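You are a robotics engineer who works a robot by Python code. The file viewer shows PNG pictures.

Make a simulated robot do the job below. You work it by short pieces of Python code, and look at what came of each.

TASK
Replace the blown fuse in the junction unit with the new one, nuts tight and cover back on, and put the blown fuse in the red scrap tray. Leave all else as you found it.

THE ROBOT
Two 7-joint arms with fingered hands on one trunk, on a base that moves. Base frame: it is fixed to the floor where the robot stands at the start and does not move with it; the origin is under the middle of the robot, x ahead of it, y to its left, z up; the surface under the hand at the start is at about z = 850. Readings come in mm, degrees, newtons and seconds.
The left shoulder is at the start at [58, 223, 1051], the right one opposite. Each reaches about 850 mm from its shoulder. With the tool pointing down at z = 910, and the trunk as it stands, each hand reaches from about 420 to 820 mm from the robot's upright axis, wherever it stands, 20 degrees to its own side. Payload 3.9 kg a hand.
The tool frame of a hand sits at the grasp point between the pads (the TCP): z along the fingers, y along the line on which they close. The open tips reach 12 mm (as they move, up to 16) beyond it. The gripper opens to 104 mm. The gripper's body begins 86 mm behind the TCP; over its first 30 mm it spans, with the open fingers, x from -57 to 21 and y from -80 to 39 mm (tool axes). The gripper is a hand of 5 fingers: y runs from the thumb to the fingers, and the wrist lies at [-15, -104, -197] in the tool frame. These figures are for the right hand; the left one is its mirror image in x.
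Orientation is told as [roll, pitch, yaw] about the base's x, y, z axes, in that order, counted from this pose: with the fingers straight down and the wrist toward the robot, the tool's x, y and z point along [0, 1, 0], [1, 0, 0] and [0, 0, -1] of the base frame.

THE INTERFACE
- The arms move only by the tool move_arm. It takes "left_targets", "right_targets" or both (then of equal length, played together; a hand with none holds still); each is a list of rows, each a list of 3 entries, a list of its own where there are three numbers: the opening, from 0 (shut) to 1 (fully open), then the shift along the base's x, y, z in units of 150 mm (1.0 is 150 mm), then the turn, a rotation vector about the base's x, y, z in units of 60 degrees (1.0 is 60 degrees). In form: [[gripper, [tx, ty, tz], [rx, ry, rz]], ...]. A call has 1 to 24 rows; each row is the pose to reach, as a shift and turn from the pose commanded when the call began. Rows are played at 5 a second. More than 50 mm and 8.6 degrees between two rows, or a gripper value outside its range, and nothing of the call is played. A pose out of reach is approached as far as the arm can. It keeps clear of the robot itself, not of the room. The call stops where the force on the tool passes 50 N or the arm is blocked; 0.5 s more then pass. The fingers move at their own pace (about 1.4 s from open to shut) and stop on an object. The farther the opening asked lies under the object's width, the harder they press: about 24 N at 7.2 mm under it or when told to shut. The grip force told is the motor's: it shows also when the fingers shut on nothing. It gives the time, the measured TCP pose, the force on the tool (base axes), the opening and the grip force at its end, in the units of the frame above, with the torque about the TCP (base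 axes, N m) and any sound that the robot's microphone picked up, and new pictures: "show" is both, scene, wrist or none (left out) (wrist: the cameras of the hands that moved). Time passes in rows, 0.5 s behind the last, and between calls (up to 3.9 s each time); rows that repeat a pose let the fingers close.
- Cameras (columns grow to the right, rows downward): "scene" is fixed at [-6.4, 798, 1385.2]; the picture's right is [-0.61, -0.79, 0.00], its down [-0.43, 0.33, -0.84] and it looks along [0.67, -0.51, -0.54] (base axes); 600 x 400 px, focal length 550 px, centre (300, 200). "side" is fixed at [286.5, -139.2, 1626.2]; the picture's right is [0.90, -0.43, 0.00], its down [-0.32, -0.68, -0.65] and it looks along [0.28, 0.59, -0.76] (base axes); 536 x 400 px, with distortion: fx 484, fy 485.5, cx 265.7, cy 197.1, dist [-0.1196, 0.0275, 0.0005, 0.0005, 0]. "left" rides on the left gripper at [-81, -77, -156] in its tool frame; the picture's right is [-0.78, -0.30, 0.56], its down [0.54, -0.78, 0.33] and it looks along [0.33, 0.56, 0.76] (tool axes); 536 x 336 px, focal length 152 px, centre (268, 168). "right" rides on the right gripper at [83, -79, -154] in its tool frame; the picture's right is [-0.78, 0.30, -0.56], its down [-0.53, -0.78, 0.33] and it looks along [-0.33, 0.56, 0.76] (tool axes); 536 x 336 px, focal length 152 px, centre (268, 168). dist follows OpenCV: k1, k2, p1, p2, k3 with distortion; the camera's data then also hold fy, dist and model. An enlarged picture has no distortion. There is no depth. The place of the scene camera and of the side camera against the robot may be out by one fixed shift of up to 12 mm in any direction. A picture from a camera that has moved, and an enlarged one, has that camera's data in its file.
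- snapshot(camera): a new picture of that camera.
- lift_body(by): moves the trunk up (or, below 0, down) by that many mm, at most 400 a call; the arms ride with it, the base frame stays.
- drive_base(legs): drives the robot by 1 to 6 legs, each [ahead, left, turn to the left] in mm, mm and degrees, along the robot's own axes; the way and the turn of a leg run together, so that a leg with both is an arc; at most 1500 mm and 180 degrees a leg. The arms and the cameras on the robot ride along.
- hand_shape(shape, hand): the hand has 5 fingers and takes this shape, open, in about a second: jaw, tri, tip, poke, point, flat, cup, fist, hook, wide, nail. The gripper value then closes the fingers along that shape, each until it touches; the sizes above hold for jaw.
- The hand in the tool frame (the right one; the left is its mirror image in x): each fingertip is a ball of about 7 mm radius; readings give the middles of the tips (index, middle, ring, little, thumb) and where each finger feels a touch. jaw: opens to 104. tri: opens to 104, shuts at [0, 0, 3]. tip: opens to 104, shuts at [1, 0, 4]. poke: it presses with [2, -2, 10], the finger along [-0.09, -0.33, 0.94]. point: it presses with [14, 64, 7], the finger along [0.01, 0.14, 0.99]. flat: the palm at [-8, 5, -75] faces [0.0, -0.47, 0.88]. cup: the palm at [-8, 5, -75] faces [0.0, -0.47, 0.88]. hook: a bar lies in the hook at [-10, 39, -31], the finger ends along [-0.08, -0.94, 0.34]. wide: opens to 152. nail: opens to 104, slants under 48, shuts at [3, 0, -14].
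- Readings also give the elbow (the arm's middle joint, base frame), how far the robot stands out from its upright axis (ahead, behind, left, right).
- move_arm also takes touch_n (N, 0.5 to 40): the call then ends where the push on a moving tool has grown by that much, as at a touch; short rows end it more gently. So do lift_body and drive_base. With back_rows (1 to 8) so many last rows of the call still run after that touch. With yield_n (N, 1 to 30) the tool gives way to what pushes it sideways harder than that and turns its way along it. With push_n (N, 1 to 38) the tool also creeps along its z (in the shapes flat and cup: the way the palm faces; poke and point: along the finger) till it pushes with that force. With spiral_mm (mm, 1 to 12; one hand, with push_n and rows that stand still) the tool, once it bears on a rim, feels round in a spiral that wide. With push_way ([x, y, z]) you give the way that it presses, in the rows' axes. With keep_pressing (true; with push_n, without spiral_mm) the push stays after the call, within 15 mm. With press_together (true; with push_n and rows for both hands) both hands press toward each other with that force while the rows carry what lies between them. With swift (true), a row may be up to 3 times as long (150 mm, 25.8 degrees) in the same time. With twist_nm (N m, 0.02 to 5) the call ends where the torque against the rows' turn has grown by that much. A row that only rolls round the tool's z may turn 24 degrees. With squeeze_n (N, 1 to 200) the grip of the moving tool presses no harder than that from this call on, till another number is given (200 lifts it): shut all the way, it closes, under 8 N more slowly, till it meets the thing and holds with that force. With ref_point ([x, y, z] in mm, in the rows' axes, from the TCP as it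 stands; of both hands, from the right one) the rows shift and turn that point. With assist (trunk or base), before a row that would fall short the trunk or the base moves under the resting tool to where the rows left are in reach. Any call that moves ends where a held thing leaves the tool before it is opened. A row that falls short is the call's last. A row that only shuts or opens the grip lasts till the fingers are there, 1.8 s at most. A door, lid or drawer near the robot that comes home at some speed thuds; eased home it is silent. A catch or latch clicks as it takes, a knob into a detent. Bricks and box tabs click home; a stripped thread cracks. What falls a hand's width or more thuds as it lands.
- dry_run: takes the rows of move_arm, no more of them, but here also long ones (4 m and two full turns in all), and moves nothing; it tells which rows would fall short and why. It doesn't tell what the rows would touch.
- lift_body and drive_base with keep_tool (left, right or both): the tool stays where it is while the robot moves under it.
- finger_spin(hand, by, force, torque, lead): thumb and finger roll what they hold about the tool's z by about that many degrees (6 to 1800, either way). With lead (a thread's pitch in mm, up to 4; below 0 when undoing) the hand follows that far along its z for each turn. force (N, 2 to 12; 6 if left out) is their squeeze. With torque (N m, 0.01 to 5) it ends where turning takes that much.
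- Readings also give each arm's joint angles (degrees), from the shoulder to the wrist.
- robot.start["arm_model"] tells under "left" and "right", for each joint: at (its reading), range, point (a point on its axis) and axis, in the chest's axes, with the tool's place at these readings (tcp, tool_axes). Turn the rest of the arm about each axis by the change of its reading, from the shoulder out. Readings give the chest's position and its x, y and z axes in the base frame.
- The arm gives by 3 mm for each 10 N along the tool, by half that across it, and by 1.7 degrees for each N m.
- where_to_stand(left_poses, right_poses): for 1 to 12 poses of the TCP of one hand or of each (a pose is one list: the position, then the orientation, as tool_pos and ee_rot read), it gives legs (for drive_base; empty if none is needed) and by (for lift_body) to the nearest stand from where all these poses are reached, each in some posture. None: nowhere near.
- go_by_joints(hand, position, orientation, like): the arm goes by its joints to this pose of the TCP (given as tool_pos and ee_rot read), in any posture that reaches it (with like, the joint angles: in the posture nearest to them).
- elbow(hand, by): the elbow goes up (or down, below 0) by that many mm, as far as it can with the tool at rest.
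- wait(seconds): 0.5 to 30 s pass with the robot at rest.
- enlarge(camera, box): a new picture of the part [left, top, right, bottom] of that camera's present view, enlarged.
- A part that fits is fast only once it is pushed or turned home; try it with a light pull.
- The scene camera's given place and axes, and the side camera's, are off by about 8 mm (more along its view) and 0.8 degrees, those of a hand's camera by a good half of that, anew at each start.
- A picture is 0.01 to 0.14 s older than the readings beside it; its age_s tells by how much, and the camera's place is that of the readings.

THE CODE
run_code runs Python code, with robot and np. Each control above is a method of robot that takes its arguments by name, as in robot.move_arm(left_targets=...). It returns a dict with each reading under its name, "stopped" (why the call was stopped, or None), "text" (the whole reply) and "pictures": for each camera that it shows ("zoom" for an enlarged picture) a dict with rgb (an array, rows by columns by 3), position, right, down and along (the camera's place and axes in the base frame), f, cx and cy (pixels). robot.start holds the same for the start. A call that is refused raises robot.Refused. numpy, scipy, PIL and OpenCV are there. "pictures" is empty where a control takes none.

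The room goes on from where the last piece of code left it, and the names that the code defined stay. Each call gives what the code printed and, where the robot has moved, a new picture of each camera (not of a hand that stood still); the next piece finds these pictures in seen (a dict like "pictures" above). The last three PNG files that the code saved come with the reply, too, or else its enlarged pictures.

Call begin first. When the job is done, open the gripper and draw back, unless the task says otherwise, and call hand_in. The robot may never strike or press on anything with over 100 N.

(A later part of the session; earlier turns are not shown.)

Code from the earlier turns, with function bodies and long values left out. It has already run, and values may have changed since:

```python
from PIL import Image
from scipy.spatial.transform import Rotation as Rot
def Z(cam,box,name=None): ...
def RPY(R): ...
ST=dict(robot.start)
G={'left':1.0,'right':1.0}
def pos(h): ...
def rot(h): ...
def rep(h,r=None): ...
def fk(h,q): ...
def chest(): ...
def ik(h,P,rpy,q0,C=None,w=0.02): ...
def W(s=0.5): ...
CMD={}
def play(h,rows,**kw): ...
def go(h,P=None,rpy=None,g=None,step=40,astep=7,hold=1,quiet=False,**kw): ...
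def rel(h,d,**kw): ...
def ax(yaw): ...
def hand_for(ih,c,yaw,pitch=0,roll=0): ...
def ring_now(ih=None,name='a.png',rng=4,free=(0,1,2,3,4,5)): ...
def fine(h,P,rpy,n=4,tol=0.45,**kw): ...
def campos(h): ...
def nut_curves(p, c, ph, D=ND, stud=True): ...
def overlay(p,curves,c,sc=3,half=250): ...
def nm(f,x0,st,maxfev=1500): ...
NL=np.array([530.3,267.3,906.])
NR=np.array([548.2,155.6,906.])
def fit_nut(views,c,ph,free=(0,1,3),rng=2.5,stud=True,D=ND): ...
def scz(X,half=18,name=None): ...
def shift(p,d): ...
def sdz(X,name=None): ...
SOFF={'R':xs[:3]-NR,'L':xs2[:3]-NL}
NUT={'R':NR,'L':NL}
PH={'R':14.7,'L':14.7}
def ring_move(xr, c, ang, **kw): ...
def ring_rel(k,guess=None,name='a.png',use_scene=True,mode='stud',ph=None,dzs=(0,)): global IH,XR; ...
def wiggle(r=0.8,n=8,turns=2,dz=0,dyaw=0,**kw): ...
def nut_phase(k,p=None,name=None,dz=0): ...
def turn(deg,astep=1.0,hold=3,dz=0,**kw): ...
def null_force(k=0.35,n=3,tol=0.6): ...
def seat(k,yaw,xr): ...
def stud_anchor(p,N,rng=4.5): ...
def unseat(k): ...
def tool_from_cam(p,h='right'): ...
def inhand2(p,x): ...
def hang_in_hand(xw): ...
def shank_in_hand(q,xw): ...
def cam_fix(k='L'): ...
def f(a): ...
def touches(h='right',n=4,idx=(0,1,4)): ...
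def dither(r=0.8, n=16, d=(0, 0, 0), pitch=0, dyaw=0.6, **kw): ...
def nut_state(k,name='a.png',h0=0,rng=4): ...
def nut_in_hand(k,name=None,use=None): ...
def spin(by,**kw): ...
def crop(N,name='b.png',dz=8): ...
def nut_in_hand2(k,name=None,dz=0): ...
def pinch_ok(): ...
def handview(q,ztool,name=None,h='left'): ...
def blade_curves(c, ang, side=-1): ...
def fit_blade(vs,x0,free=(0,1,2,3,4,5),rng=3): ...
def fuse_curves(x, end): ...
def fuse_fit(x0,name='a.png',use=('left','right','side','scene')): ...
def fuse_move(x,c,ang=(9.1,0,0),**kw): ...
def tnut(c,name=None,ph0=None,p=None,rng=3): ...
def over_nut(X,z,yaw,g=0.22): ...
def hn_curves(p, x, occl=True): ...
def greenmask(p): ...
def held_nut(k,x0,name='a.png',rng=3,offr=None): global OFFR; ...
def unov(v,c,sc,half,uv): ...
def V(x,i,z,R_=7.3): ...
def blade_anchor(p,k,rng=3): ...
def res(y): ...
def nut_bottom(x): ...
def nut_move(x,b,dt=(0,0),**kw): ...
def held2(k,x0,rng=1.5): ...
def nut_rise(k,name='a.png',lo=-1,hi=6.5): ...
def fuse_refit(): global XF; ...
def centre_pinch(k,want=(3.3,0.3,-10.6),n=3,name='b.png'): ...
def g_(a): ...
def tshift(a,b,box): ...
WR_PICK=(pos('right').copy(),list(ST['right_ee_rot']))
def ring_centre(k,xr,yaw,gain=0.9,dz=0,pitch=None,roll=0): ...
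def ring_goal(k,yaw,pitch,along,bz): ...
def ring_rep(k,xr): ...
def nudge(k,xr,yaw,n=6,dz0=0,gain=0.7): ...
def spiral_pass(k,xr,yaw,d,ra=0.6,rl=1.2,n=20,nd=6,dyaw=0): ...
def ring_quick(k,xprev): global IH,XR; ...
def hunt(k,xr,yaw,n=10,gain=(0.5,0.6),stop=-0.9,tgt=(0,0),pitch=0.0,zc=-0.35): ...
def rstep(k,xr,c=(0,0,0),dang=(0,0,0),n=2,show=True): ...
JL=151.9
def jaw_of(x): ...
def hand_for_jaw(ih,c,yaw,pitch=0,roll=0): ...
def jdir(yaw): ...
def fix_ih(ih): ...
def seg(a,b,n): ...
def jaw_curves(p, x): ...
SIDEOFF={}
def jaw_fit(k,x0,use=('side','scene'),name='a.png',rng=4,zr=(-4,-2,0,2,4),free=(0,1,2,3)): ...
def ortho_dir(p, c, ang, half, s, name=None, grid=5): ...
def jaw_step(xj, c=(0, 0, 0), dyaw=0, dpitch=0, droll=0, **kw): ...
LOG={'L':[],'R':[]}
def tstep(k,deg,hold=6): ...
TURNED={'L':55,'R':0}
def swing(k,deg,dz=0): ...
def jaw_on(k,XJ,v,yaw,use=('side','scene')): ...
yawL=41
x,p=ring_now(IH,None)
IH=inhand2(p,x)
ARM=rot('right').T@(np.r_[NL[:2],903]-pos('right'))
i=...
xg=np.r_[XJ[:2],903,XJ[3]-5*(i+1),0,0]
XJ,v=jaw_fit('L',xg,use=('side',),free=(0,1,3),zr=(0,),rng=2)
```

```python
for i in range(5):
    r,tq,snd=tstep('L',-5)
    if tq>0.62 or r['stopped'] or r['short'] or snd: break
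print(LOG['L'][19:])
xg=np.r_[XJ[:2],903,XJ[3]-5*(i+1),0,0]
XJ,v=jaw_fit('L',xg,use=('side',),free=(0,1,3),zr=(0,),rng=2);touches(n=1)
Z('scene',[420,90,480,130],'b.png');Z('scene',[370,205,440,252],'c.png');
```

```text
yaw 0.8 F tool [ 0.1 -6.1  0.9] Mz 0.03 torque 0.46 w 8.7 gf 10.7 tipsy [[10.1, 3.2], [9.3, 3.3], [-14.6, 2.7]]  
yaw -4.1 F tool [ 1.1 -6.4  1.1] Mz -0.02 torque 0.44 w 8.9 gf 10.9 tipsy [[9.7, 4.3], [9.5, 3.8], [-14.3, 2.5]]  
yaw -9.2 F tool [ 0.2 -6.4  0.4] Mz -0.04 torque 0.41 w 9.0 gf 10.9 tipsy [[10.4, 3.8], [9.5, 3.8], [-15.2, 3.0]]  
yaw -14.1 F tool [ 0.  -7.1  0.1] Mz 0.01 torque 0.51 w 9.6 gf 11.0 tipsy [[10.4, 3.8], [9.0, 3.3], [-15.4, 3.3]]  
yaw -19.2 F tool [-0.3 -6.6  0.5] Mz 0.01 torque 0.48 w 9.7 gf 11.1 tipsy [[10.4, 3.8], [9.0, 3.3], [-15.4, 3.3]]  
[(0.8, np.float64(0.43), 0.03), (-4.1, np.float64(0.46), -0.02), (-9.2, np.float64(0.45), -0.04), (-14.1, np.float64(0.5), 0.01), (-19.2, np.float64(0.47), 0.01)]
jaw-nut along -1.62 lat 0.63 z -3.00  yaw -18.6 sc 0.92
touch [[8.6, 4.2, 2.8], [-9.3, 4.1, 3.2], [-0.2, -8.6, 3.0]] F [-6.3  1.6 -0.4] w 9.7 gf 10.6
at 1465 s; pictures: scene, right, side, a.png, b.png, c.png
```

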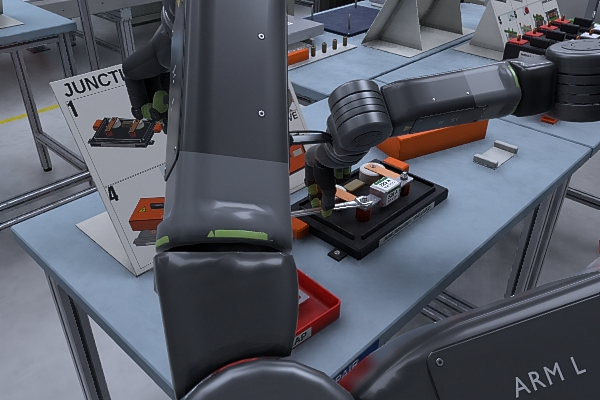

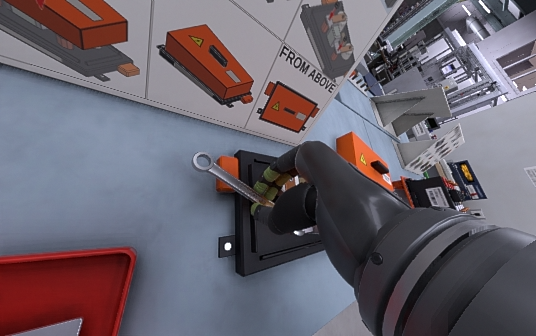

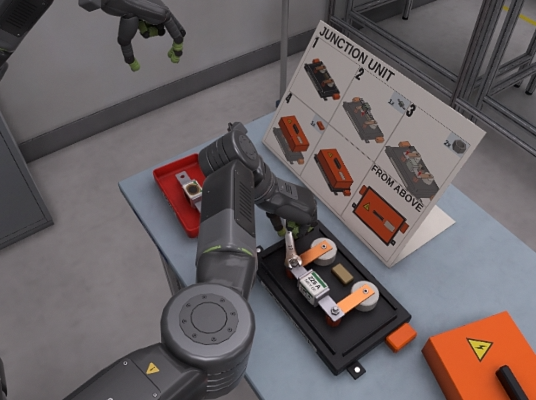

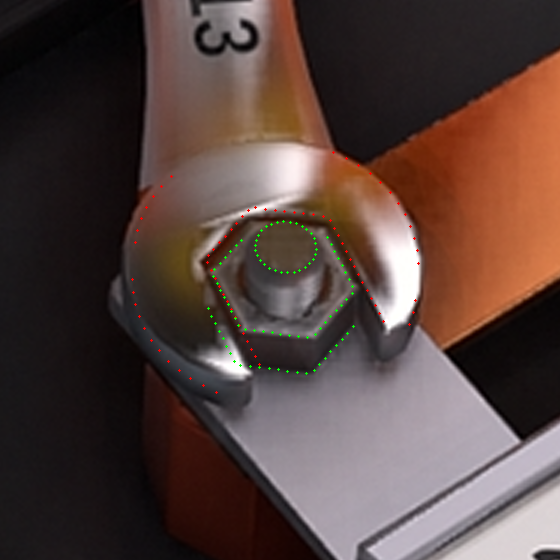

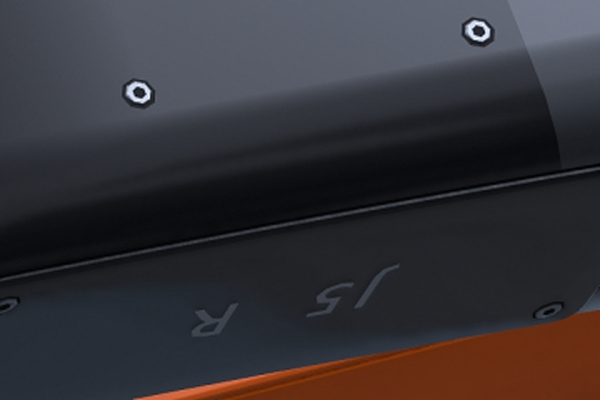

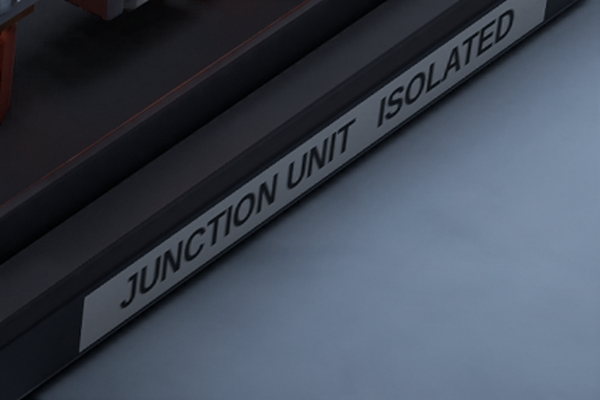

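```python
def jaw_off(k,XJ,back=5,use=('side',),hy=4.5):
    r=turn(back,astep=1.0,hold=4)
    if abs(r['Ft'][1])>1.3: r=turn(1.5,astep=0.75,hold=4)
    null_force(k=0.3,n=2,tol=0.9)
    XJ=np.r_[XJ[:2],903,ST['right_ee_rot'][2]-hy,0,0]
    XJ,v=jaw_fit(k,XJ,use=use,free=(0,1),zr=(0,),rng=2,name=None)
    xg=jaw_step(XJ,(-8,0,0.3),step=1.0,touch_n=4);xg[2]=903.3
    XJ,v=jaw_fit(k,xg,use=use,free=(0,1),zr=(0,),rng=4,name='b.png')
    if v[0]<-6:
        xg=jaw_step(XJ,(-19.5-v[0],0,0.5),step=1.5,touch_n=4);xg[2]=904
        XJ,v=jaw_fit(k,xg,use=use,free=(0,1),zr=(0,),rng=4)
    return XJ,v
def phase_now(k,name='c.png',use=('side','scene')):
    N=NUT[k];o=[];ims=[]
    for u_ in use:
        w_=shift(sdz(N+[0,0,8]),SIDEOFF[k]) if u_=='side' else shift(scz(N+[0,0,8]),SOFF[k])
        xx,s=fit_nut([w_],N,PH[k],rng=1);o.append((round(xx[3]%60,1),round(s,2),(xx[:2]-N[:2]).round(1).tolist()));ims.append(overlay(w_,[nut_curves(w_,xx[:3],xx[3])],N,4,200))
    Image.fromarray(np.hstack(ims)).save(name);print(o);return o
XJ,v=jaw_off('L',XJ,back=7)
if v[0]<-16: o=phase_now('L')
```

```text
yaw -12.8 F tool [ 1.6 -0.9  0.7] Mz 0.0 torque 0.07 w 8.4 gf 11.0 tipsy [[12.3, 4.0], [9.8, 3.8], [-11.6, 2.6]]  
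F [0.3 1.9 0. ]
jaw-nut along -1.36 lat -0.26 z -3.00  yaw -17.1 sc 0.93
F along 1.3 lat -1.0 z -0.6 TCP [549.5 344.8 907.4] w 8.3
jaw-nut along -9.85 lat 0.60 z -2.70  yaw -17.1 sc 0.89
F along 0.5 lat 0.4 z -0.3 TCP [550.3 352.7 907.5] w 7.9
jaw-nut along -18.54 lat 2.20 z -2.00  yaw -17.1 sc 1.07
[(np.float64(28.3), np.float64(0.95), [-0.0, -0.0]), (np.float64(27.2), np.float64(0.95), [-0.0, 0.1])]
at 1476 s; pictures: scene, right, side, b.png, a.png, c.png
```

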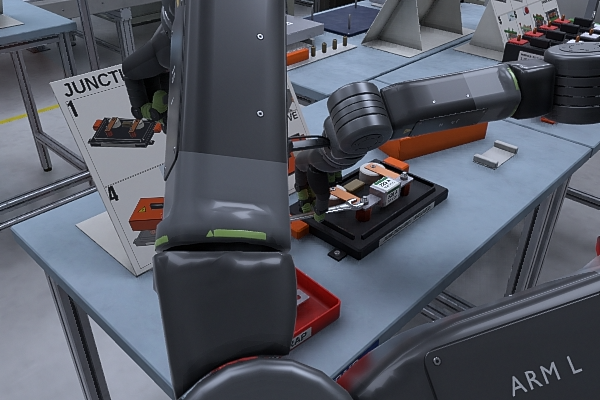

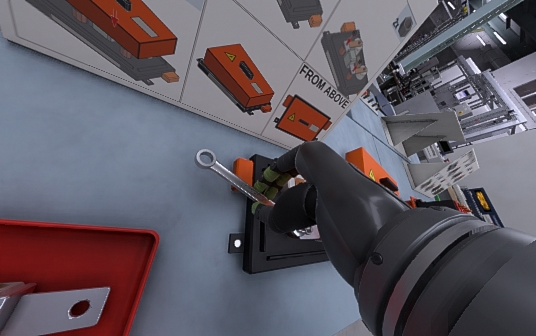

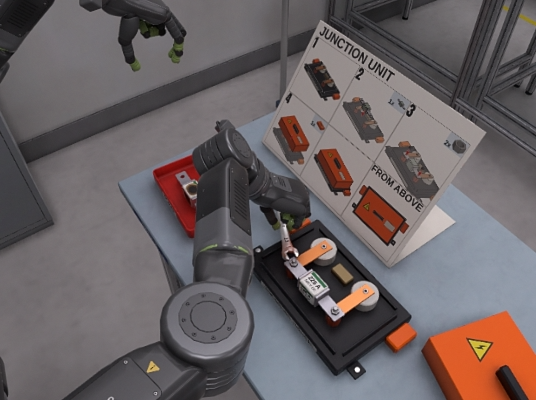

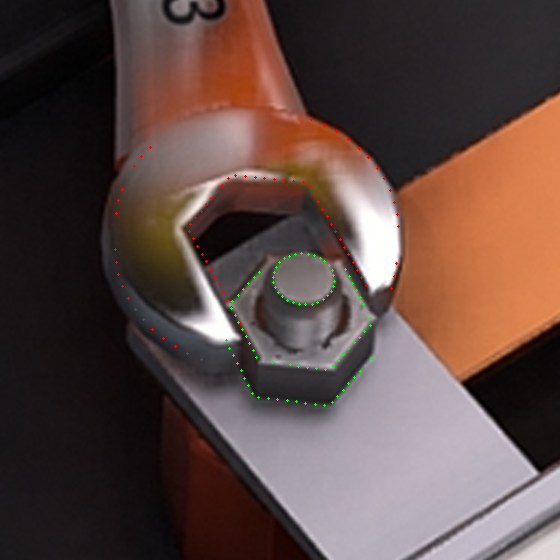

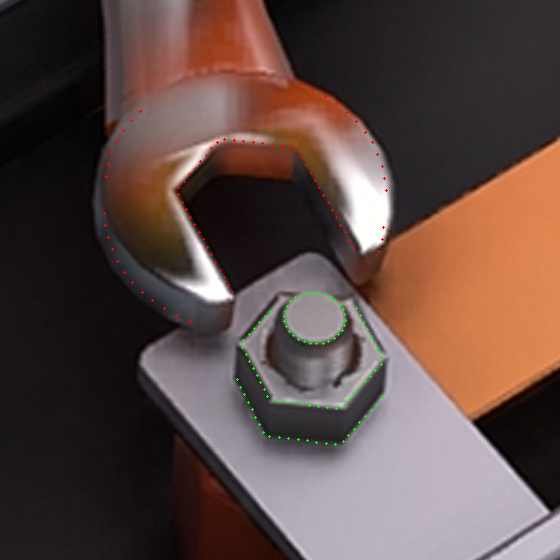

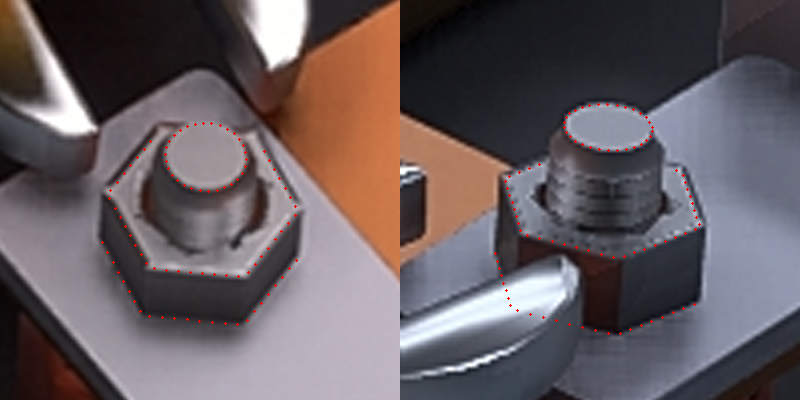

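```python
PH['L']=27.7;TURNED['L']=113;yawL=42.7
rel('right',[0,0,6]-1.5*jdir(-17),step=2,quiet=True)
swing('L',yawL+4.3-ST['right_ee_rot'][2])
x,p=ring_now(IH,None);IH=inhand2(p,x)
XJ,v=jaw_fit('L',np.r_[NL-20*jdir(yawL)+[0,0,4],yawL,0,0],free=(0,1,2),rng=5,name='c.png')
yw_=np.degrees(np.arctan2(*(x[:2]-XJ[:2])[::-1]))-90;pt_=np.degrees((x[2]-4.7-XJ[2])/JL);print('yaw',yw_,'pitch',pt_)
if abs(yw_-yawL)<2.5 and abs(pt_)<3.5 and v[2]>0.5:
    XJ[3]=yw_;XJ[4]=pt_
    xg=jaw_step(XJ,(0,0,-1),dpitch=0.3-pt_,dyaw=yawL-yw_);v=v+[0,0,-1]
    XJ,v=jaw_on('L',xg,v,yawL);touches(n=1)
```

```text
right t 1482.3 pos [466.2 327.8 914.2] rot [-2.1, 0.7, 46.7] F [-0.1, 0.5, -0.6] M [0.01, 0.0, 0.01] w 8.4 gf 11.1 stop: None
ring [411.  386.1 913.1  44.4  -1.3   1.7] score 1.11 in hand [80.1  4.6 -1.9]
jaw-nut along -16.88 lat 3.14 z 3.37  yaw 42.7 sc 1.08
yaw 44.8654767484318 pitch -0.3504110672092677
F along -0.0 lat -0.1 z -0.9 TCP [469.  330.  914.8] w 8.4
F along 0.0 lat -0.1 z -0.8 TCP [468.  328.3 906.9] w 9.0
jaw-nut along -18.91 lat -1.91 z -1.34  yaw 42.7 sc 0.98
F along -0.4 lat -0.1 z -0.7 TCP [474.4 324.2 907.9] w 9.1
jaw-nut along -10.78 lat 0.39 z -2.72  yaw 42.7 sc 1.00
right t 1491.8 pos [478.1 321.3 907.3] rot [-1.5, 1.0, 44.9] F [-1.6, 1.9, -0.5] M [0.0, 0.02, 0.0] w 9.6 gf 11.3 stop: stopped in row 10 (right hand): the force on the tool changed by as much as was asked; the commanded pose now lies on the row's line, as far along as the tool got
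   > right_touch: [[8.6, 6.0, 4.5], [-7.8, 4.4, 2.5], -, -, [0.2, -9.2, 2.4]]
   > stopped in row 10 (right hand): the force on the tool changed by as much as was asked; the commanded pose now lies on the row's line, as far along as the tool got
F along -2.4 lat 0.8 z -0.5 TCP [478.1 321.3 907.3] w 9.6
jaw-nut along -6.33 lat 0.39 z -3.00  yaw 42.7 sc 0.99
touch [[8.8, 6.3, 3.7], [-7.7, 4.4, 3.4], [-0.6, -8.3, 2.9]] F [-1.9  0.9 -0.5] w 9.6 gf 11.0
at 1493 s; pictures: scene, right, side, c.png, b.png, a.png
```

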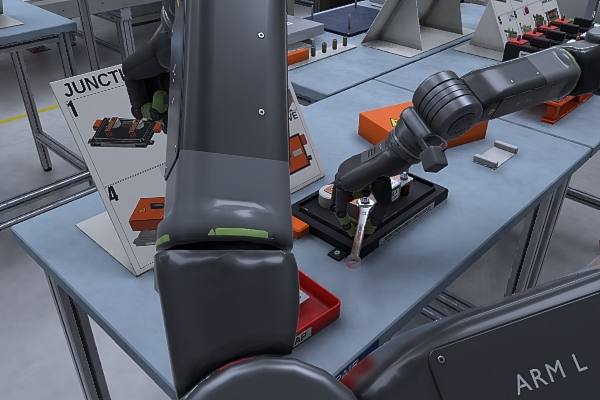

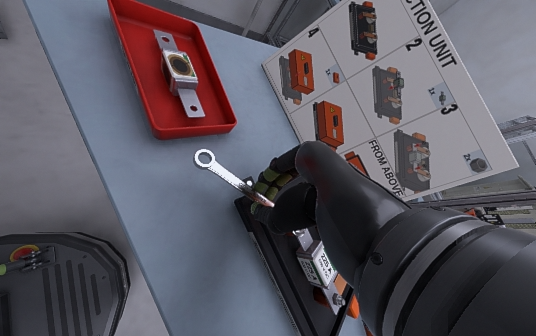

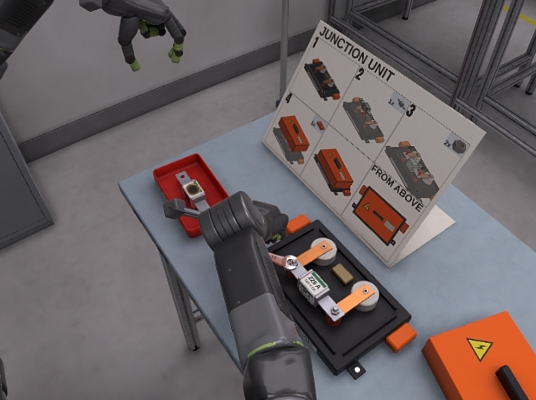

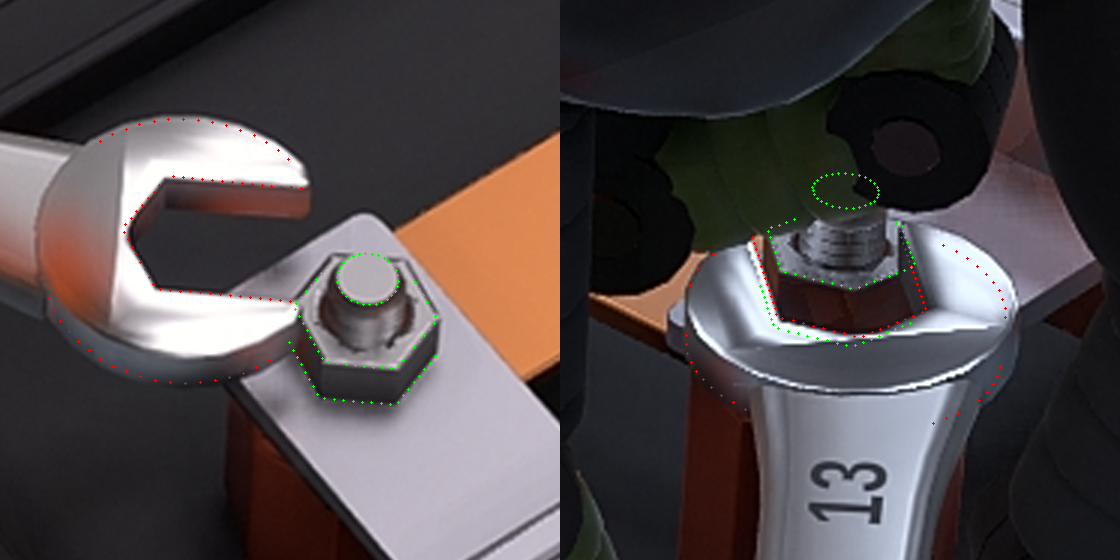

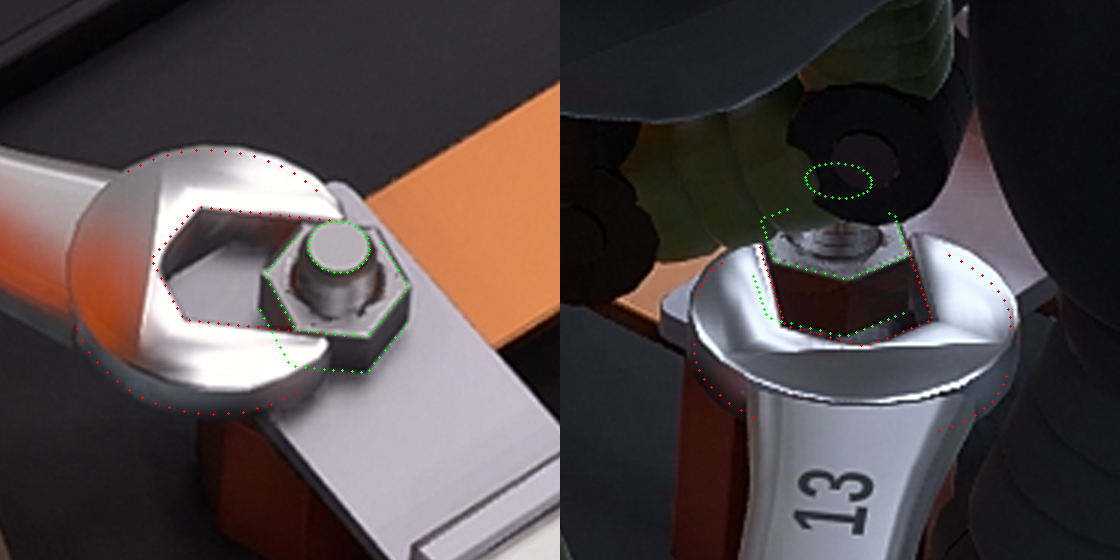

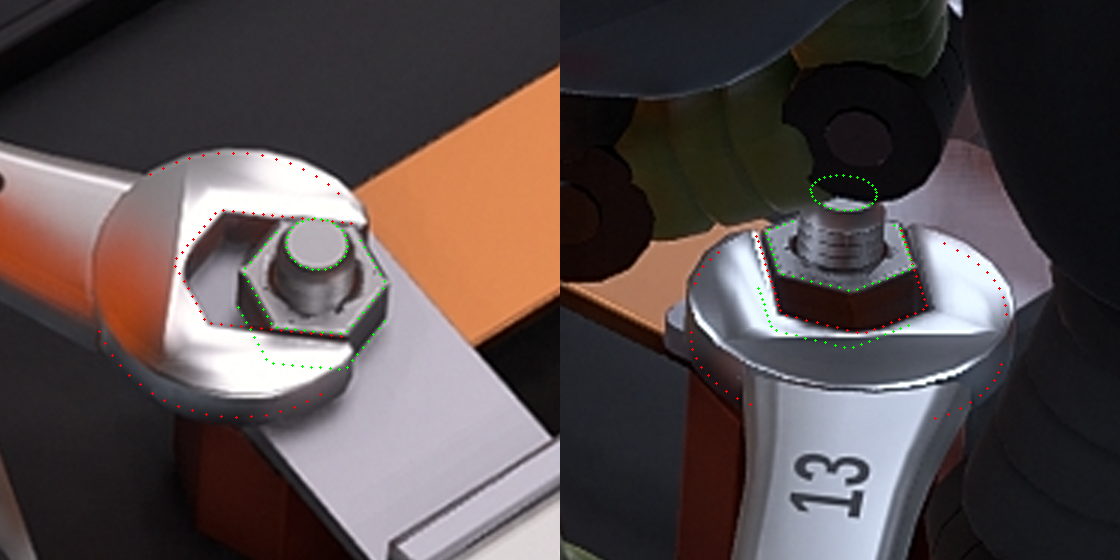

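```python
xg=jaw_step(XJ,(0,0,0),dyaw=2.0);xg[3]=42.7
xg=jaw_step(xg,(4.3,0,0),touch_n=2.5,step=0.7);xg[2]=903
XJ,v=jaw_fit('L',xg,free=(0,1,2),zr=(-1,0,1));touches(n=1)
```

```text
F along 0.3 lat -0.2 z -0.4 TCP [476.3 321.4 907.1] w 9.6
F along -0.3 lat 0.1 z -0.8 TCP [479.6 318.3 907.2] w 9.6
jaw-nut along -1.19 lat 0.31 z -3.31  yaw 42.7 sc 1.03
touch [[8.4, 6.2, 3.4], [-8.7, 4.6, 2.8], [0.3, -9.0, 2.6]] F [-0.4  0.8 -0.6] w 9.6 gf 10.3
at 1498 s; pictures: scene, right, side, a.png
```

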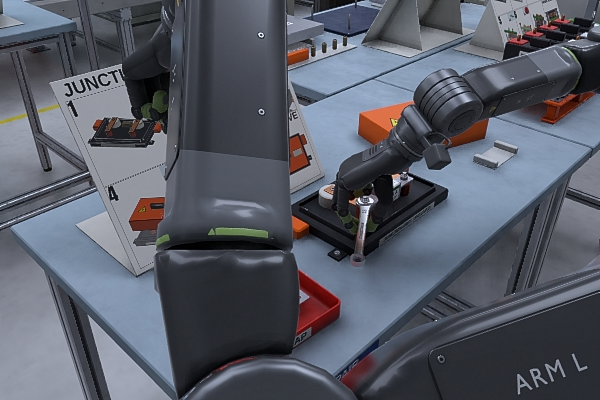

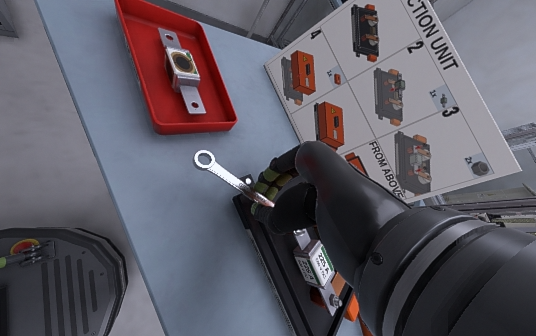

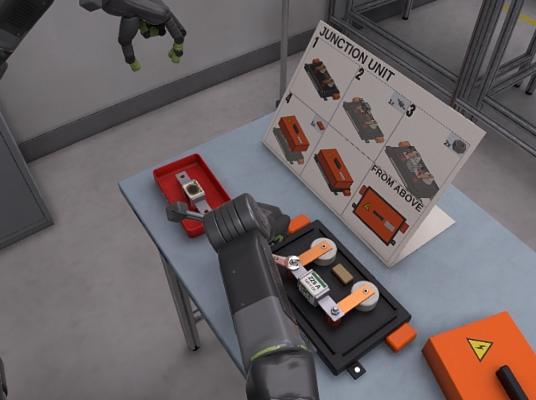

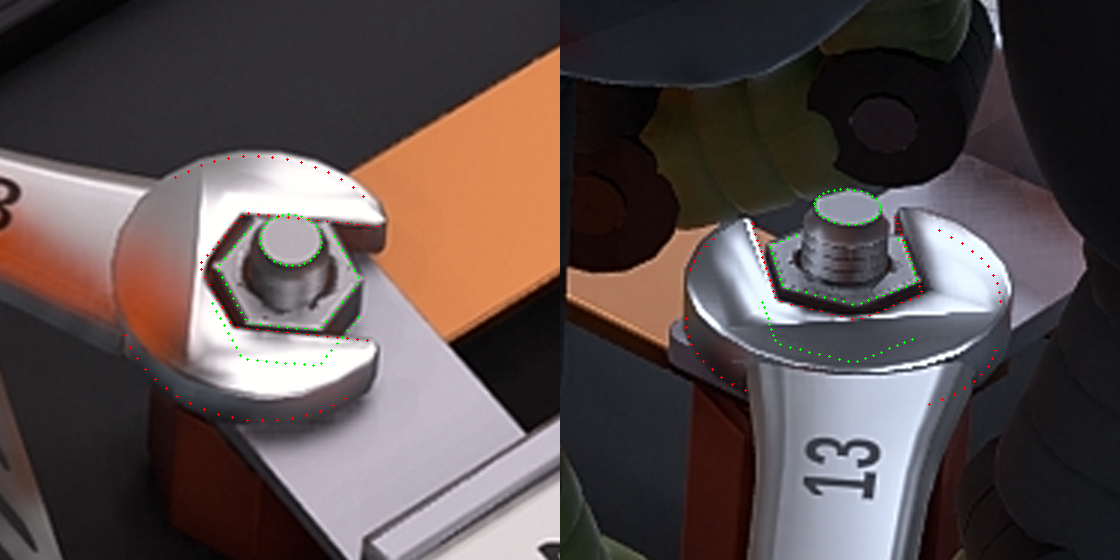

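```python
ARM=np.array([-70.9,-5.3,7.6])
LOG['L'].append('stroke 3');n0=len(LOG['L'])
for i in range(8):
    r,tq,snd=tstep('L',-4,hold=8)
    if tq>0.68 or r['stopped'] or r['short'] or snd: break
print(LOG['L'][n0:])
xg=np.r_[XJ[:2],903,XJ[3]-4*(i+1)+3,0,0]
XJ,v=jaw_fit('L',xg,use=('side',),free=(0,1,3),zr=(0,),rng=2);touches(n=1)
```

```text
yaw 42.8 F tool [ 1.2 -2.7  0.5] Mz 0.0 torque 0.20 w 9.7 gf 11.2 tipsy [[10.5, 2.5], [9.2, 3.2], [-13.9, 2.2]]  
yaw 38.7 F tool [ 0.5 -6.8  0.5] Mz 0.01 torque 0.49 w 9.1 gf 11.1 tipsy [[7.8, 3.0], [8.0, 2.5], [-15.2, 3.8]]  
yaw 34.8 F tool [-0.7 -7.2  0.7] Mz 0.03 torque 0.54 w 8.4 gf 10.3 tipsy [[7.8, 3.0], [8.0, 2.5], [-15.2, 3.8]]  
yaw 30.7 F tool [-0.6 -8.5  0.3] Mz 0.01 torque 0.61 w 9.2 gf 11.0 tipsy [[8.0, 3.3], [8.5, 3.1], [-15.2, 3.8]]  
yaw 27.2 F tool [-0.6 -8.6  0.7] Mz 0.03 torque 0.64 w 9.0 gf 11.5 tipsy [[8.0, 3.3], [8.5, 3.1], [-15.4, 2.6]]  
yaw 22.7 F tool [-0.7 -8.5  0.7] Mz 0.02 torque 0.62 w 9.0 gf 11.0 tipsy [[8.0, 3.3], [9.2, 2.6], [-15.4, 2.6]]  
yaw 18.9 F tool [-0.8 -9.1  0.5] Mz 0.02 torque 0.66 w 8.5 gf 10.5 tipsy [[8.9, 3.7], [9.2, 2.6], [-15.4, 2.6]]  
yaw 14.7 F tool [-1.4 -9.9 -0.2] Mz 0.05 torque 0.74 w 8.5 gf 11.3 tipsy [[8.9, 3.7], [9.2, 2.6], [-15.4, 2.6]]  
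[(42.8, np.float64(0.2), 0.0), (38.7, np.float64(0.48), 0.01), (34.8, np.float64(0.51), 0.03), (30.7, np.float64(0.6), 0.01), (27.2, np.float64(0.61), 0.03), (22.7, np.float64(0.6), 0.02), (18.9, np.float64(0.64), 0.02), (14.7, np.float64(0.69), 0.05)]
jaw-nut along -1.52 lat 0.71 z -3.00  yaw 15.6 sc 1.13
touch [[8.8, 2.8, 3.6], [-9.2, 2.8, 3.3], [0.1, -9.7, 2.9]] F [-9.3 -4.3  0.7] w 8.5 gf 11.1
at 1518 s; pictures: scene, right, side, a.png
```

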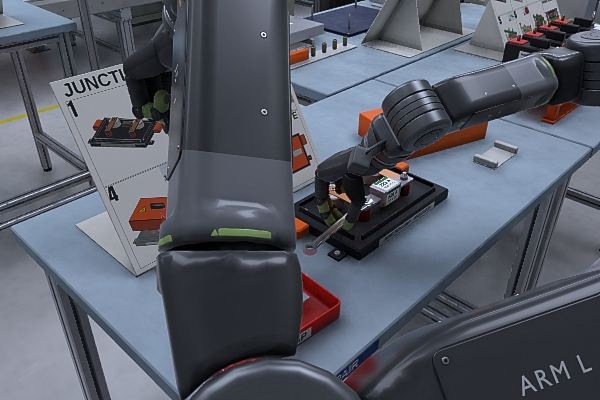

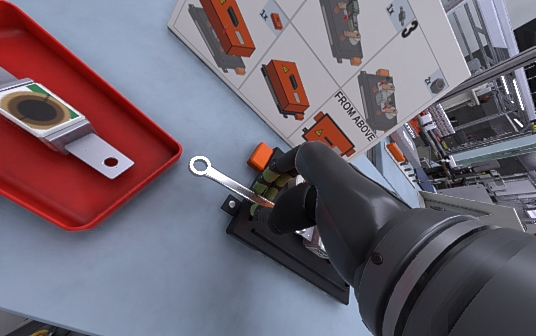

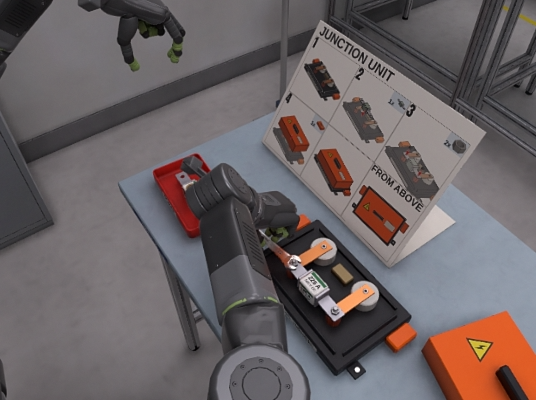

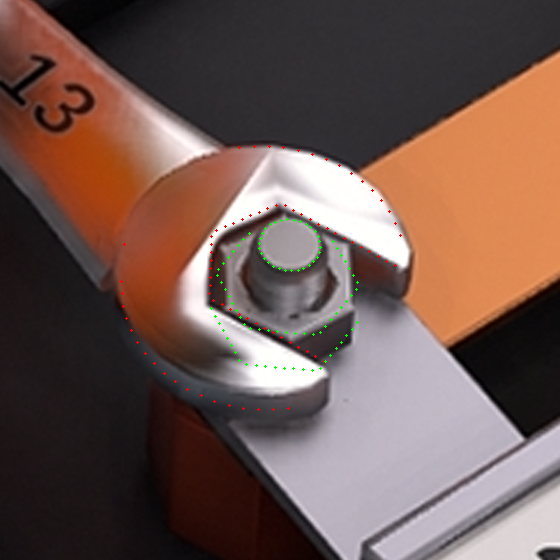

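```python
XJ,v=jaw_off('L',XJ,back=7)
if v[0]<-16:
    rel('right',[0,0,8]-2*jdir(XJ[3]),step=2,quiet=True)
    rel('right',[0,0,45],step=10,quiet=True);W()
    o=phase_now('L')
    x,p=ring_now(IH,None);IH=inhand2(p,x);rep('right')
```

```text
yaw 21.7 F tool [ 0.2 -1.9  0.4] Mz -0.02 torque 0.12 w 8.7 gf 10.8 tipsy [[11.7, 4.5], [10.3, 4.1], [-13.0, 3.4]]  
yaw 23.2 F tool [ 0.3 -0.5  0.7] Mz -0.04 torque -0.00 w 9.0 gf 11.4 tipsy [[11.7, 4.5], [10.3, 4.1], [-13.0, 3.4]]  
F [-0.3  0.5  0. ]
jaw-nut along -1.48 lat 0.66 z -3.00  yaw 18.7 sc 1.12
F along 2.1 lat -1.5 z -0.7 TCP [500.3 338.9 908. ] w 8.5
jaw-nut along -6.27 lat 0.46 z -2.70  yaw 18.7 sc 1.04
F along -0.2 lat -0.2 z -0.7 TCP [492.7 351.2 906.6] w 7.9
jaw-nut along -20.86 lat 1.42 z -2.00  yaw 18.7 sc 1.32
[(np.float64(5.0), np.float64(0.94), [-0.0, -0.0]), (np.float64(6.3), np.float64(0.99), [-0.1, 0.1])]
ring [466.6 428.6 964.8  19.6   1.1   1.8] score 1.16 in hand [81.6  6.1 -5.7]
right t 1532.7 pos [493.2 351.  961.5] rot [-1.6, 1.1, 23.2] F [-0.4, 0.2, -0.9] M [0.03, 0.0, 0.0] w 8.6 gf 10.5 stop: None
at 1533 s; pictures: scene, right, side, b.png, a.png, c.png
```

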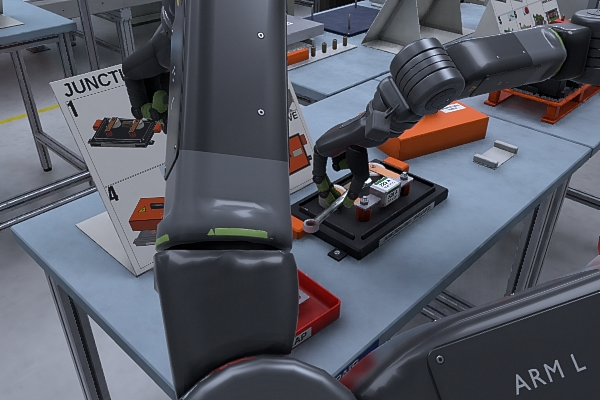

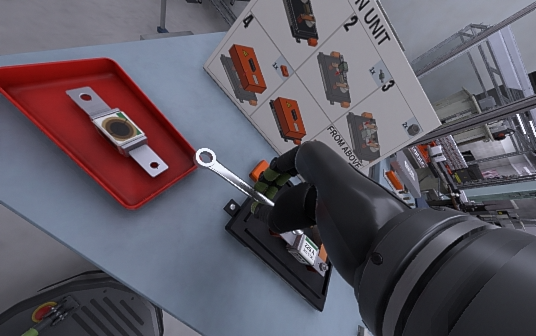

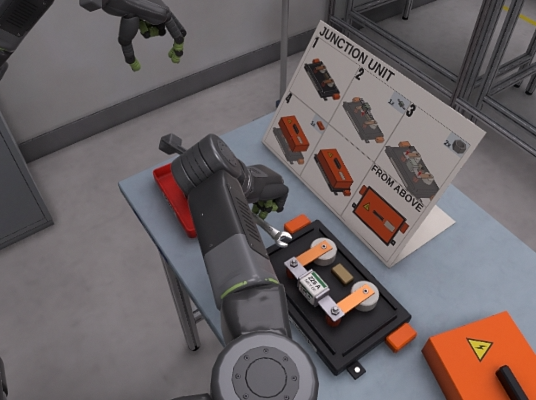

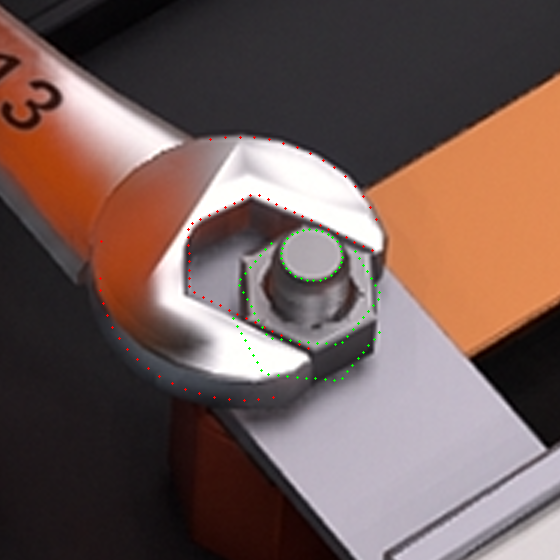

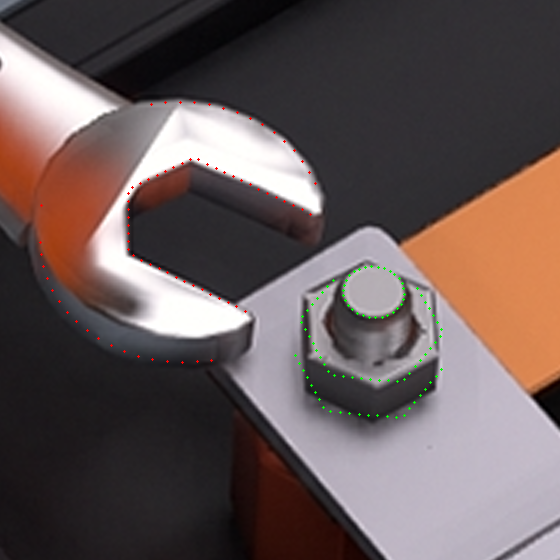

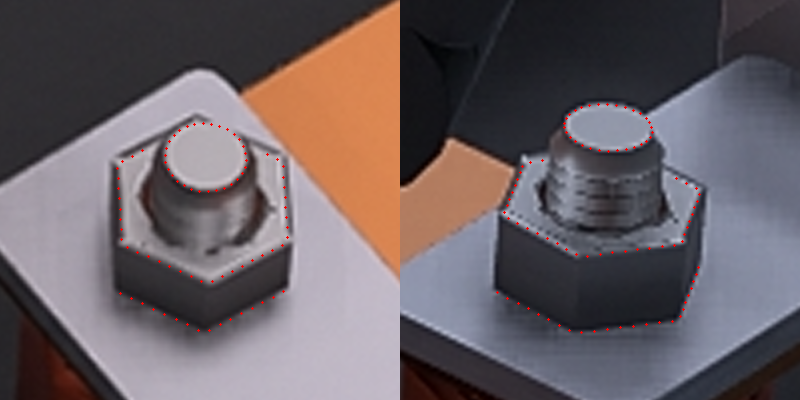

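```python
PH['L']=5.6;TURNED['L']=135
q0=np.array(ST['right_joint angles']);print(q0)
qf=np.array([92,27,-107,96,75,-38,23.])
q=qf.copy()
for yaw in list(range(55,171,10)):
    P=NR+71*ax(yaw-4)[0]+[0,0,1.5]
    r_=ik('right',P,[-2,1,yaw],q);q=r_[0];print(yaw,P.round(),'err %.1f margin %.0f'%(r_[1],r_[2]),q.round(),r_[3].round())
print('pick',ik('right',WR_PICK[0],[0,0,6.5],qf))
print('cover',ik('right',[719,-80,918],[0,0,-3],qf),ik('right',[572,216,938],[0,0,9],qf))
```

```text
[  86.3   -2.5  -88.5   80.  -127.9   74.2 -116.9]
55 [493. 200. 908.] err 0.0 margin 49 [ 70.  26. -76.  95.  62. -61.  12.] [ 302. -155. 1082.]
65 [486. 190. 908.] err 0.0 margin 49 [ 69.  28. -74.  95.  70. -60.  -3.] [ 297. -165. 1080.]
75 [481. 179. 908.] err 0.0 margin 51 [ 68.  29. -72.  93.  79. -61. -18.] [ 294. -171. 1079.]
85 [478. 167. 908.] err 0.0 margin 51 [ 69.  29. -71.  90.  87. -64. -33.] [ 293. -173. 1080.]
95 [477. 154. 908.] err 0.0 margin 47 [ 69.  29. -71.  86.  94. -68. -47.] [ 295. -173. 1084.]
105 [479. 142. 908.] err 0.0 margin 42 [ 71.  28. -72.  81. 100. -73. -60.] [ 299. -168. 1091.]
115 [482. 130. 908.] err 0.0 margin 36 [ 73.  27. -74.  75. 106. -79. -73.] [ 306. -160. 1100.]
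125 [487. 119. 908.] err 0.0 margin 31 [ 76.  25. -77.  68. 110. -84. -85.] [ 315. -148. 1111.]
135 [495. 109. 908.] err 0.0 margin 25 [ 79.  21. -81.  61. 114. -90. -98.] [ 324. -130. 1123.]
145 [504. 100. 908.] err 0.0 margin 19 [  81.   17.  -85.   52.  115.  -96. -110.] [ 333. -107. 1134.]
155 [514.  94. 908.] err 0.0 margin 12 [  83.   12.  -88.   42.  115. -103. -123.] [ 340.  -78. 1142.]
165 [525.  88. 908.] err 0.0 margin 6 [  84.    5.  -90.   29.  112. -109. -138.] [ 344.  -37. 1146.]
pick (array([ 54.8,  56.7, -59.7,  91.3,  54.1, -55.1,  28.4]), np.float64(0.00019669048306110982), np.float64(52.730505091276186), array([ 180.3, -294.2, 1081.9]))
cover (array([ 75.1,  23.7, -61.9,  41.9,  52.1, -57.1,  20.3]), np.float64(0.0006617964207896003), np.float64(39.90561280028758), array([ 316. , -145. , 1111.8])) (array([ 81.7,  13.6, -85.6,  81.5,  47.5, -72.1,  63.7]), np.float64(0.000902152786345664), np.float64(36.551555115014736), array([ 337.5,  -87. , 1135.9]))
at 1533 s; pictures: none, as the robot has not moved
```

```python
go('right',[500,200,1040],[-1.5,1,35],step=25,astep=3,quiet=True)
go('right',[510,80,1060],[-1.5,1,45],step=25,astep=3);W()
q0=np.array(ST['right_joint angles']);print(q0,ST['right_elbow'])
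q1=q0.copy();q1[4]+=180;q1[5]*=-1;q1[6]+=180;print(q1)
cp,cR=chest()
for s in np.linspace(0,1,11):
    p_,R_,js=fk('right',q0+(q1-q0)*s);P_=cR@p_+cp;R_=cR@R_
    print('%.1f'%s,P_.round(),'z',R_[:,2].round(2),'ring',(P_+82*R_[:,0]).round(),'jaw',(P_-85*R_[:,0]).round())
```

```text
right t 1536.5 pos [ 509.    82.7 1060.9] rot [-1.7, 1.1, 44.8] F [0.9, 0.2, -1.4] M [0.0, -0.03, -0.01] w 9.1 gf 11.1 stop: None
   > right_touch: [[9.0, 6.5, 4.2], [-7.3, 5.6, 3.8], -, -, [-0.9, -7.9, 3.2]]
[  90.2   42.5  -75.6  101.   -98.4   68.8 -166.1] [276.1, -238.1, 1189.1]
[ 90.2  42.5 -75.6 101.   81.6 -68.8  13.9]
0.0 [ 508.   80. 1062.] z [ 0. -0. -1.] ring [ 451.  138. 1060.] jaw [ 568.   20. 1065.]
0.1 [ 471.  160. 1105.] z [-0.2  0.4 -0.9] ring [ 429.  217. 1147.] jaw [ 515.  101. 1062.]
0.2 [ 453.  210. 1180.] z [-0.4  0.8 -0.4] ring [ 443.  246. 1253.] jaw [ 463.  174. 1104.]
0.3 [ 465.  225. 1262.] z [-0.4  0.9  0.1] ring [ 495.  228. 1338.] jaw [ 433.  223. 1183.]
0.4 [ 507.  208. 1325.] z [-0.1  0.8  0.6] ring [ 569.  180. 1371.] jaw [ 442.  236. 1277.]
0.5 [ 566.  170. 1346.] z [0.4 0.5 0.8] ring [ 636.  128. 1341.] jaw [ 493.  213. 1352.]
0.6 [ 620.  128. 1320.] z [0.8 0.2 0.6] ring [ 669.   93. 1265.] jaw [ 568.  164. 1376.]
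0.7 [ 647.   95. 1256.] z [ 1.  -0.   0.1] ring [ 656.   82. 1175.] jaw [ 637.  108. 1339.]
0.8 [ 636.   78. 1176.] z [ 0.9 -0.1 -0.4] ring [ 603.   94. 1103.] jaw [ 670.   62. 1252.]
0.9 [ 586.   76. 1105.] z [ 0.5 -0.1 -0.8] ring [ 528.  117. 1064.] jaw [ 646.   33. 1148.]
1.0 [ 508.   80. 1062.] z [ 0. -0. -1.] ring [ 450.  139. 1060.] jaw [ 568.   20. 1065.]
at 1537 s; pictures: scene, right, side
```

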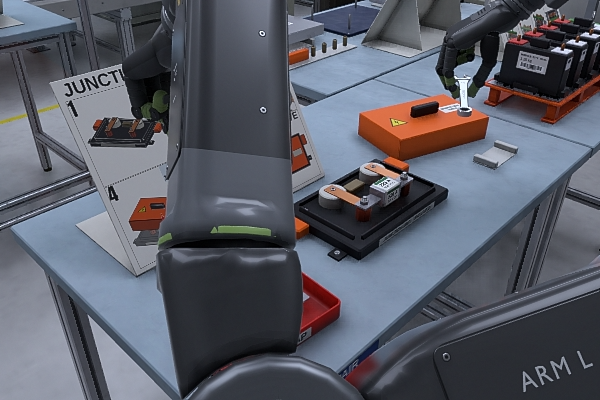

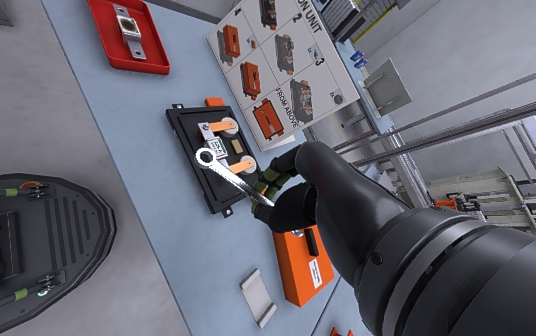

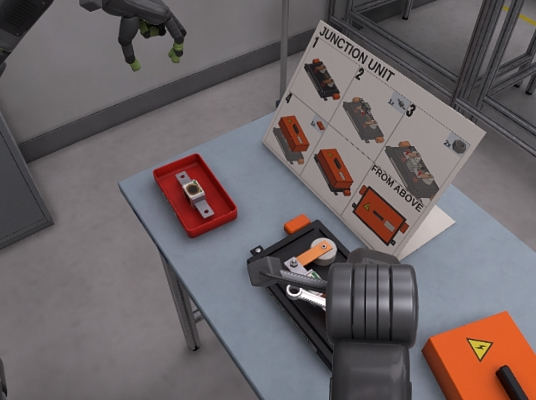

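```python
def fkb(q):
    p_,R_,js=fk('right',q);return cR@p_+cp,cR@R_,cR@js[3]+cp
def flip(q): q=np.array(q,float).copy();q[4]+=180;q[5]*=-1;q[6]+=180;return q
def preview(qa,qb):
    out=[]
    for s in np.linspace(0,1,9):
        P_,R_,e=fkb(qa+(qb-qa)*s);pts=[P_,P_+92*R_[:,0],P_-85*R_[:,0],P_+R_@[83,-79,-154]]
        out.append((P_,R_[2,2],min(p[2] for p in pts)));print('%.2f'%s,P_.round(),'tilt %.0f'%np.degrees(np.arccos(-R_[2,2])),'ring',pts[1].round(),'jaw',pts[2].round(),'cam',pts[3].round())
for q in([105,45,-100,95,-95,15,-160],[110,50,-105,95,-90,12,-150],[100,42,-90,98,-95,20,-160]):
    P_,R_,e=fkb(np.array(q,float));print(q,P_.round(),RPY(R_).round(),e.round())
preview(np.array([100,42,-90,98,-95,20,-160.]),flip([100,42,-90,98,-95,20,-160.]))
```

```text
[105, 45, -100, 95, -95, 15, -160] [ 601.  124. 1150.] [  6. -37.  40.] [ 258. -248. 1246.]
[110, 50, -105, 95, -90, 12, -150] [ 608.   79. 1174.] [ 22. -37.  23.] [ 234. -269. 1258.]
[100, 42, -90, 98, -95, 20, -160] [ 566.  178. 1169.] [  9. -38.  44.] [ 272. -235. 1230.]
0.00 [ 566.  178. 1169.] tilt 39 ring [ 496.  236. 1180.] jaw [ 631.  124. 1158.] cam [ 410.  104. 1251.]
0.12 [ 535.  208. 1210.] tilt 60 ring [ 494.  248. 1282.] jaw [ 573.  172. 1143.] cam [ 434.   90. 1322.]
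0.25 [ 532.  215. 1262.] tilt 92 ring [ 546.  214. 1353.] jaw [ 519.  216. 1178.] cam [ 490.   50. 1351.]
0.38 [ 556.  200. 1301.] tilt 120 ring [ 619.  162. 1357.] jaw [ 498.  234. 1250.] cam [ 544.    9. 1322.]
0.50 [ 593.  174. 1308.] tilt 131 ring [ 669.  124. 1295.] jaw [ 522.  220. 1320.] cam [ 565.   -8. 1253.]
0.62 [ 622.  152. 1280.] tilt 114 ring [ 668.  122. 1207.] jaw [ 580.  181. 1349.] cam [ 539.    8. 1185.]
0.75 [ 628.  146. 1234.] tilt 84 ring [ 617.  154. 1143.] jaw [ 638.  138. 1318.] cam [ 482.   46. 1158.]
0.88 [ 606.  156. 1191.] tilt 54 ring [ 547.  200. 1136.] jaw [ 661.  116. 1242.] cam [ 428.   85. 1187.]
1.00 [ 566.  178. 1169.] tilt 39 ring [ 496.  236. 1180.] jaw [ 631.  124. 1158.] cam [ 410.  104. 1251.]
at 1537 s; pictures: none, as the robot has not moved
```

```python
RING_REST=np.array([545.0,-55.0,871.4]);YREST=8.0
go('right',[540,-60,990],[-1.5,1,15],step=25,astep=4,quiet=True)
P,R=hand_for(IH,RING_REST+[0,0,40],YREST);go('right',P,R,step=18,astep=3,quiet=True);W()
x,p=ring_now(IH,None);IH=inhand2(p,x)
P,R=hand_for(IH,RING_REST+[0,0,8],YREST);go('right',P,R,step=6,astep=2,touch_n=2);W()
x,p=ring_now(IH,'a.png');IH=inhand2(p,x)
Z('scene',[470,130,530,170],'b.png');
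```

```text
ring [547.4 -53.  909.3   7.6  -0.7  -0.8] score 0.97 in hand [80.9  6.2 -2.5]
right t 1544.4 pos [ 555.5 -134.7  880.4] rot [-2.0, 0.0, 11.8] F [0.7, -0.2, -0.3] M [-0.02, 0.01, -0.02] w 9.1 gf 10.7 stop: None
   > right_touch: [[9.3, 5.9, 3.2], [-8.9, 5.4, 3.2], -, -, [0.2, -8.6, 2.7]]
ring [547.6 -54.2 878.9   6.2  -1.   -0.8] score 1.05 in hand [80.2  8.8 -1.3]
at 1545 s; pictures: scene, right, side, a.png, b.png
```

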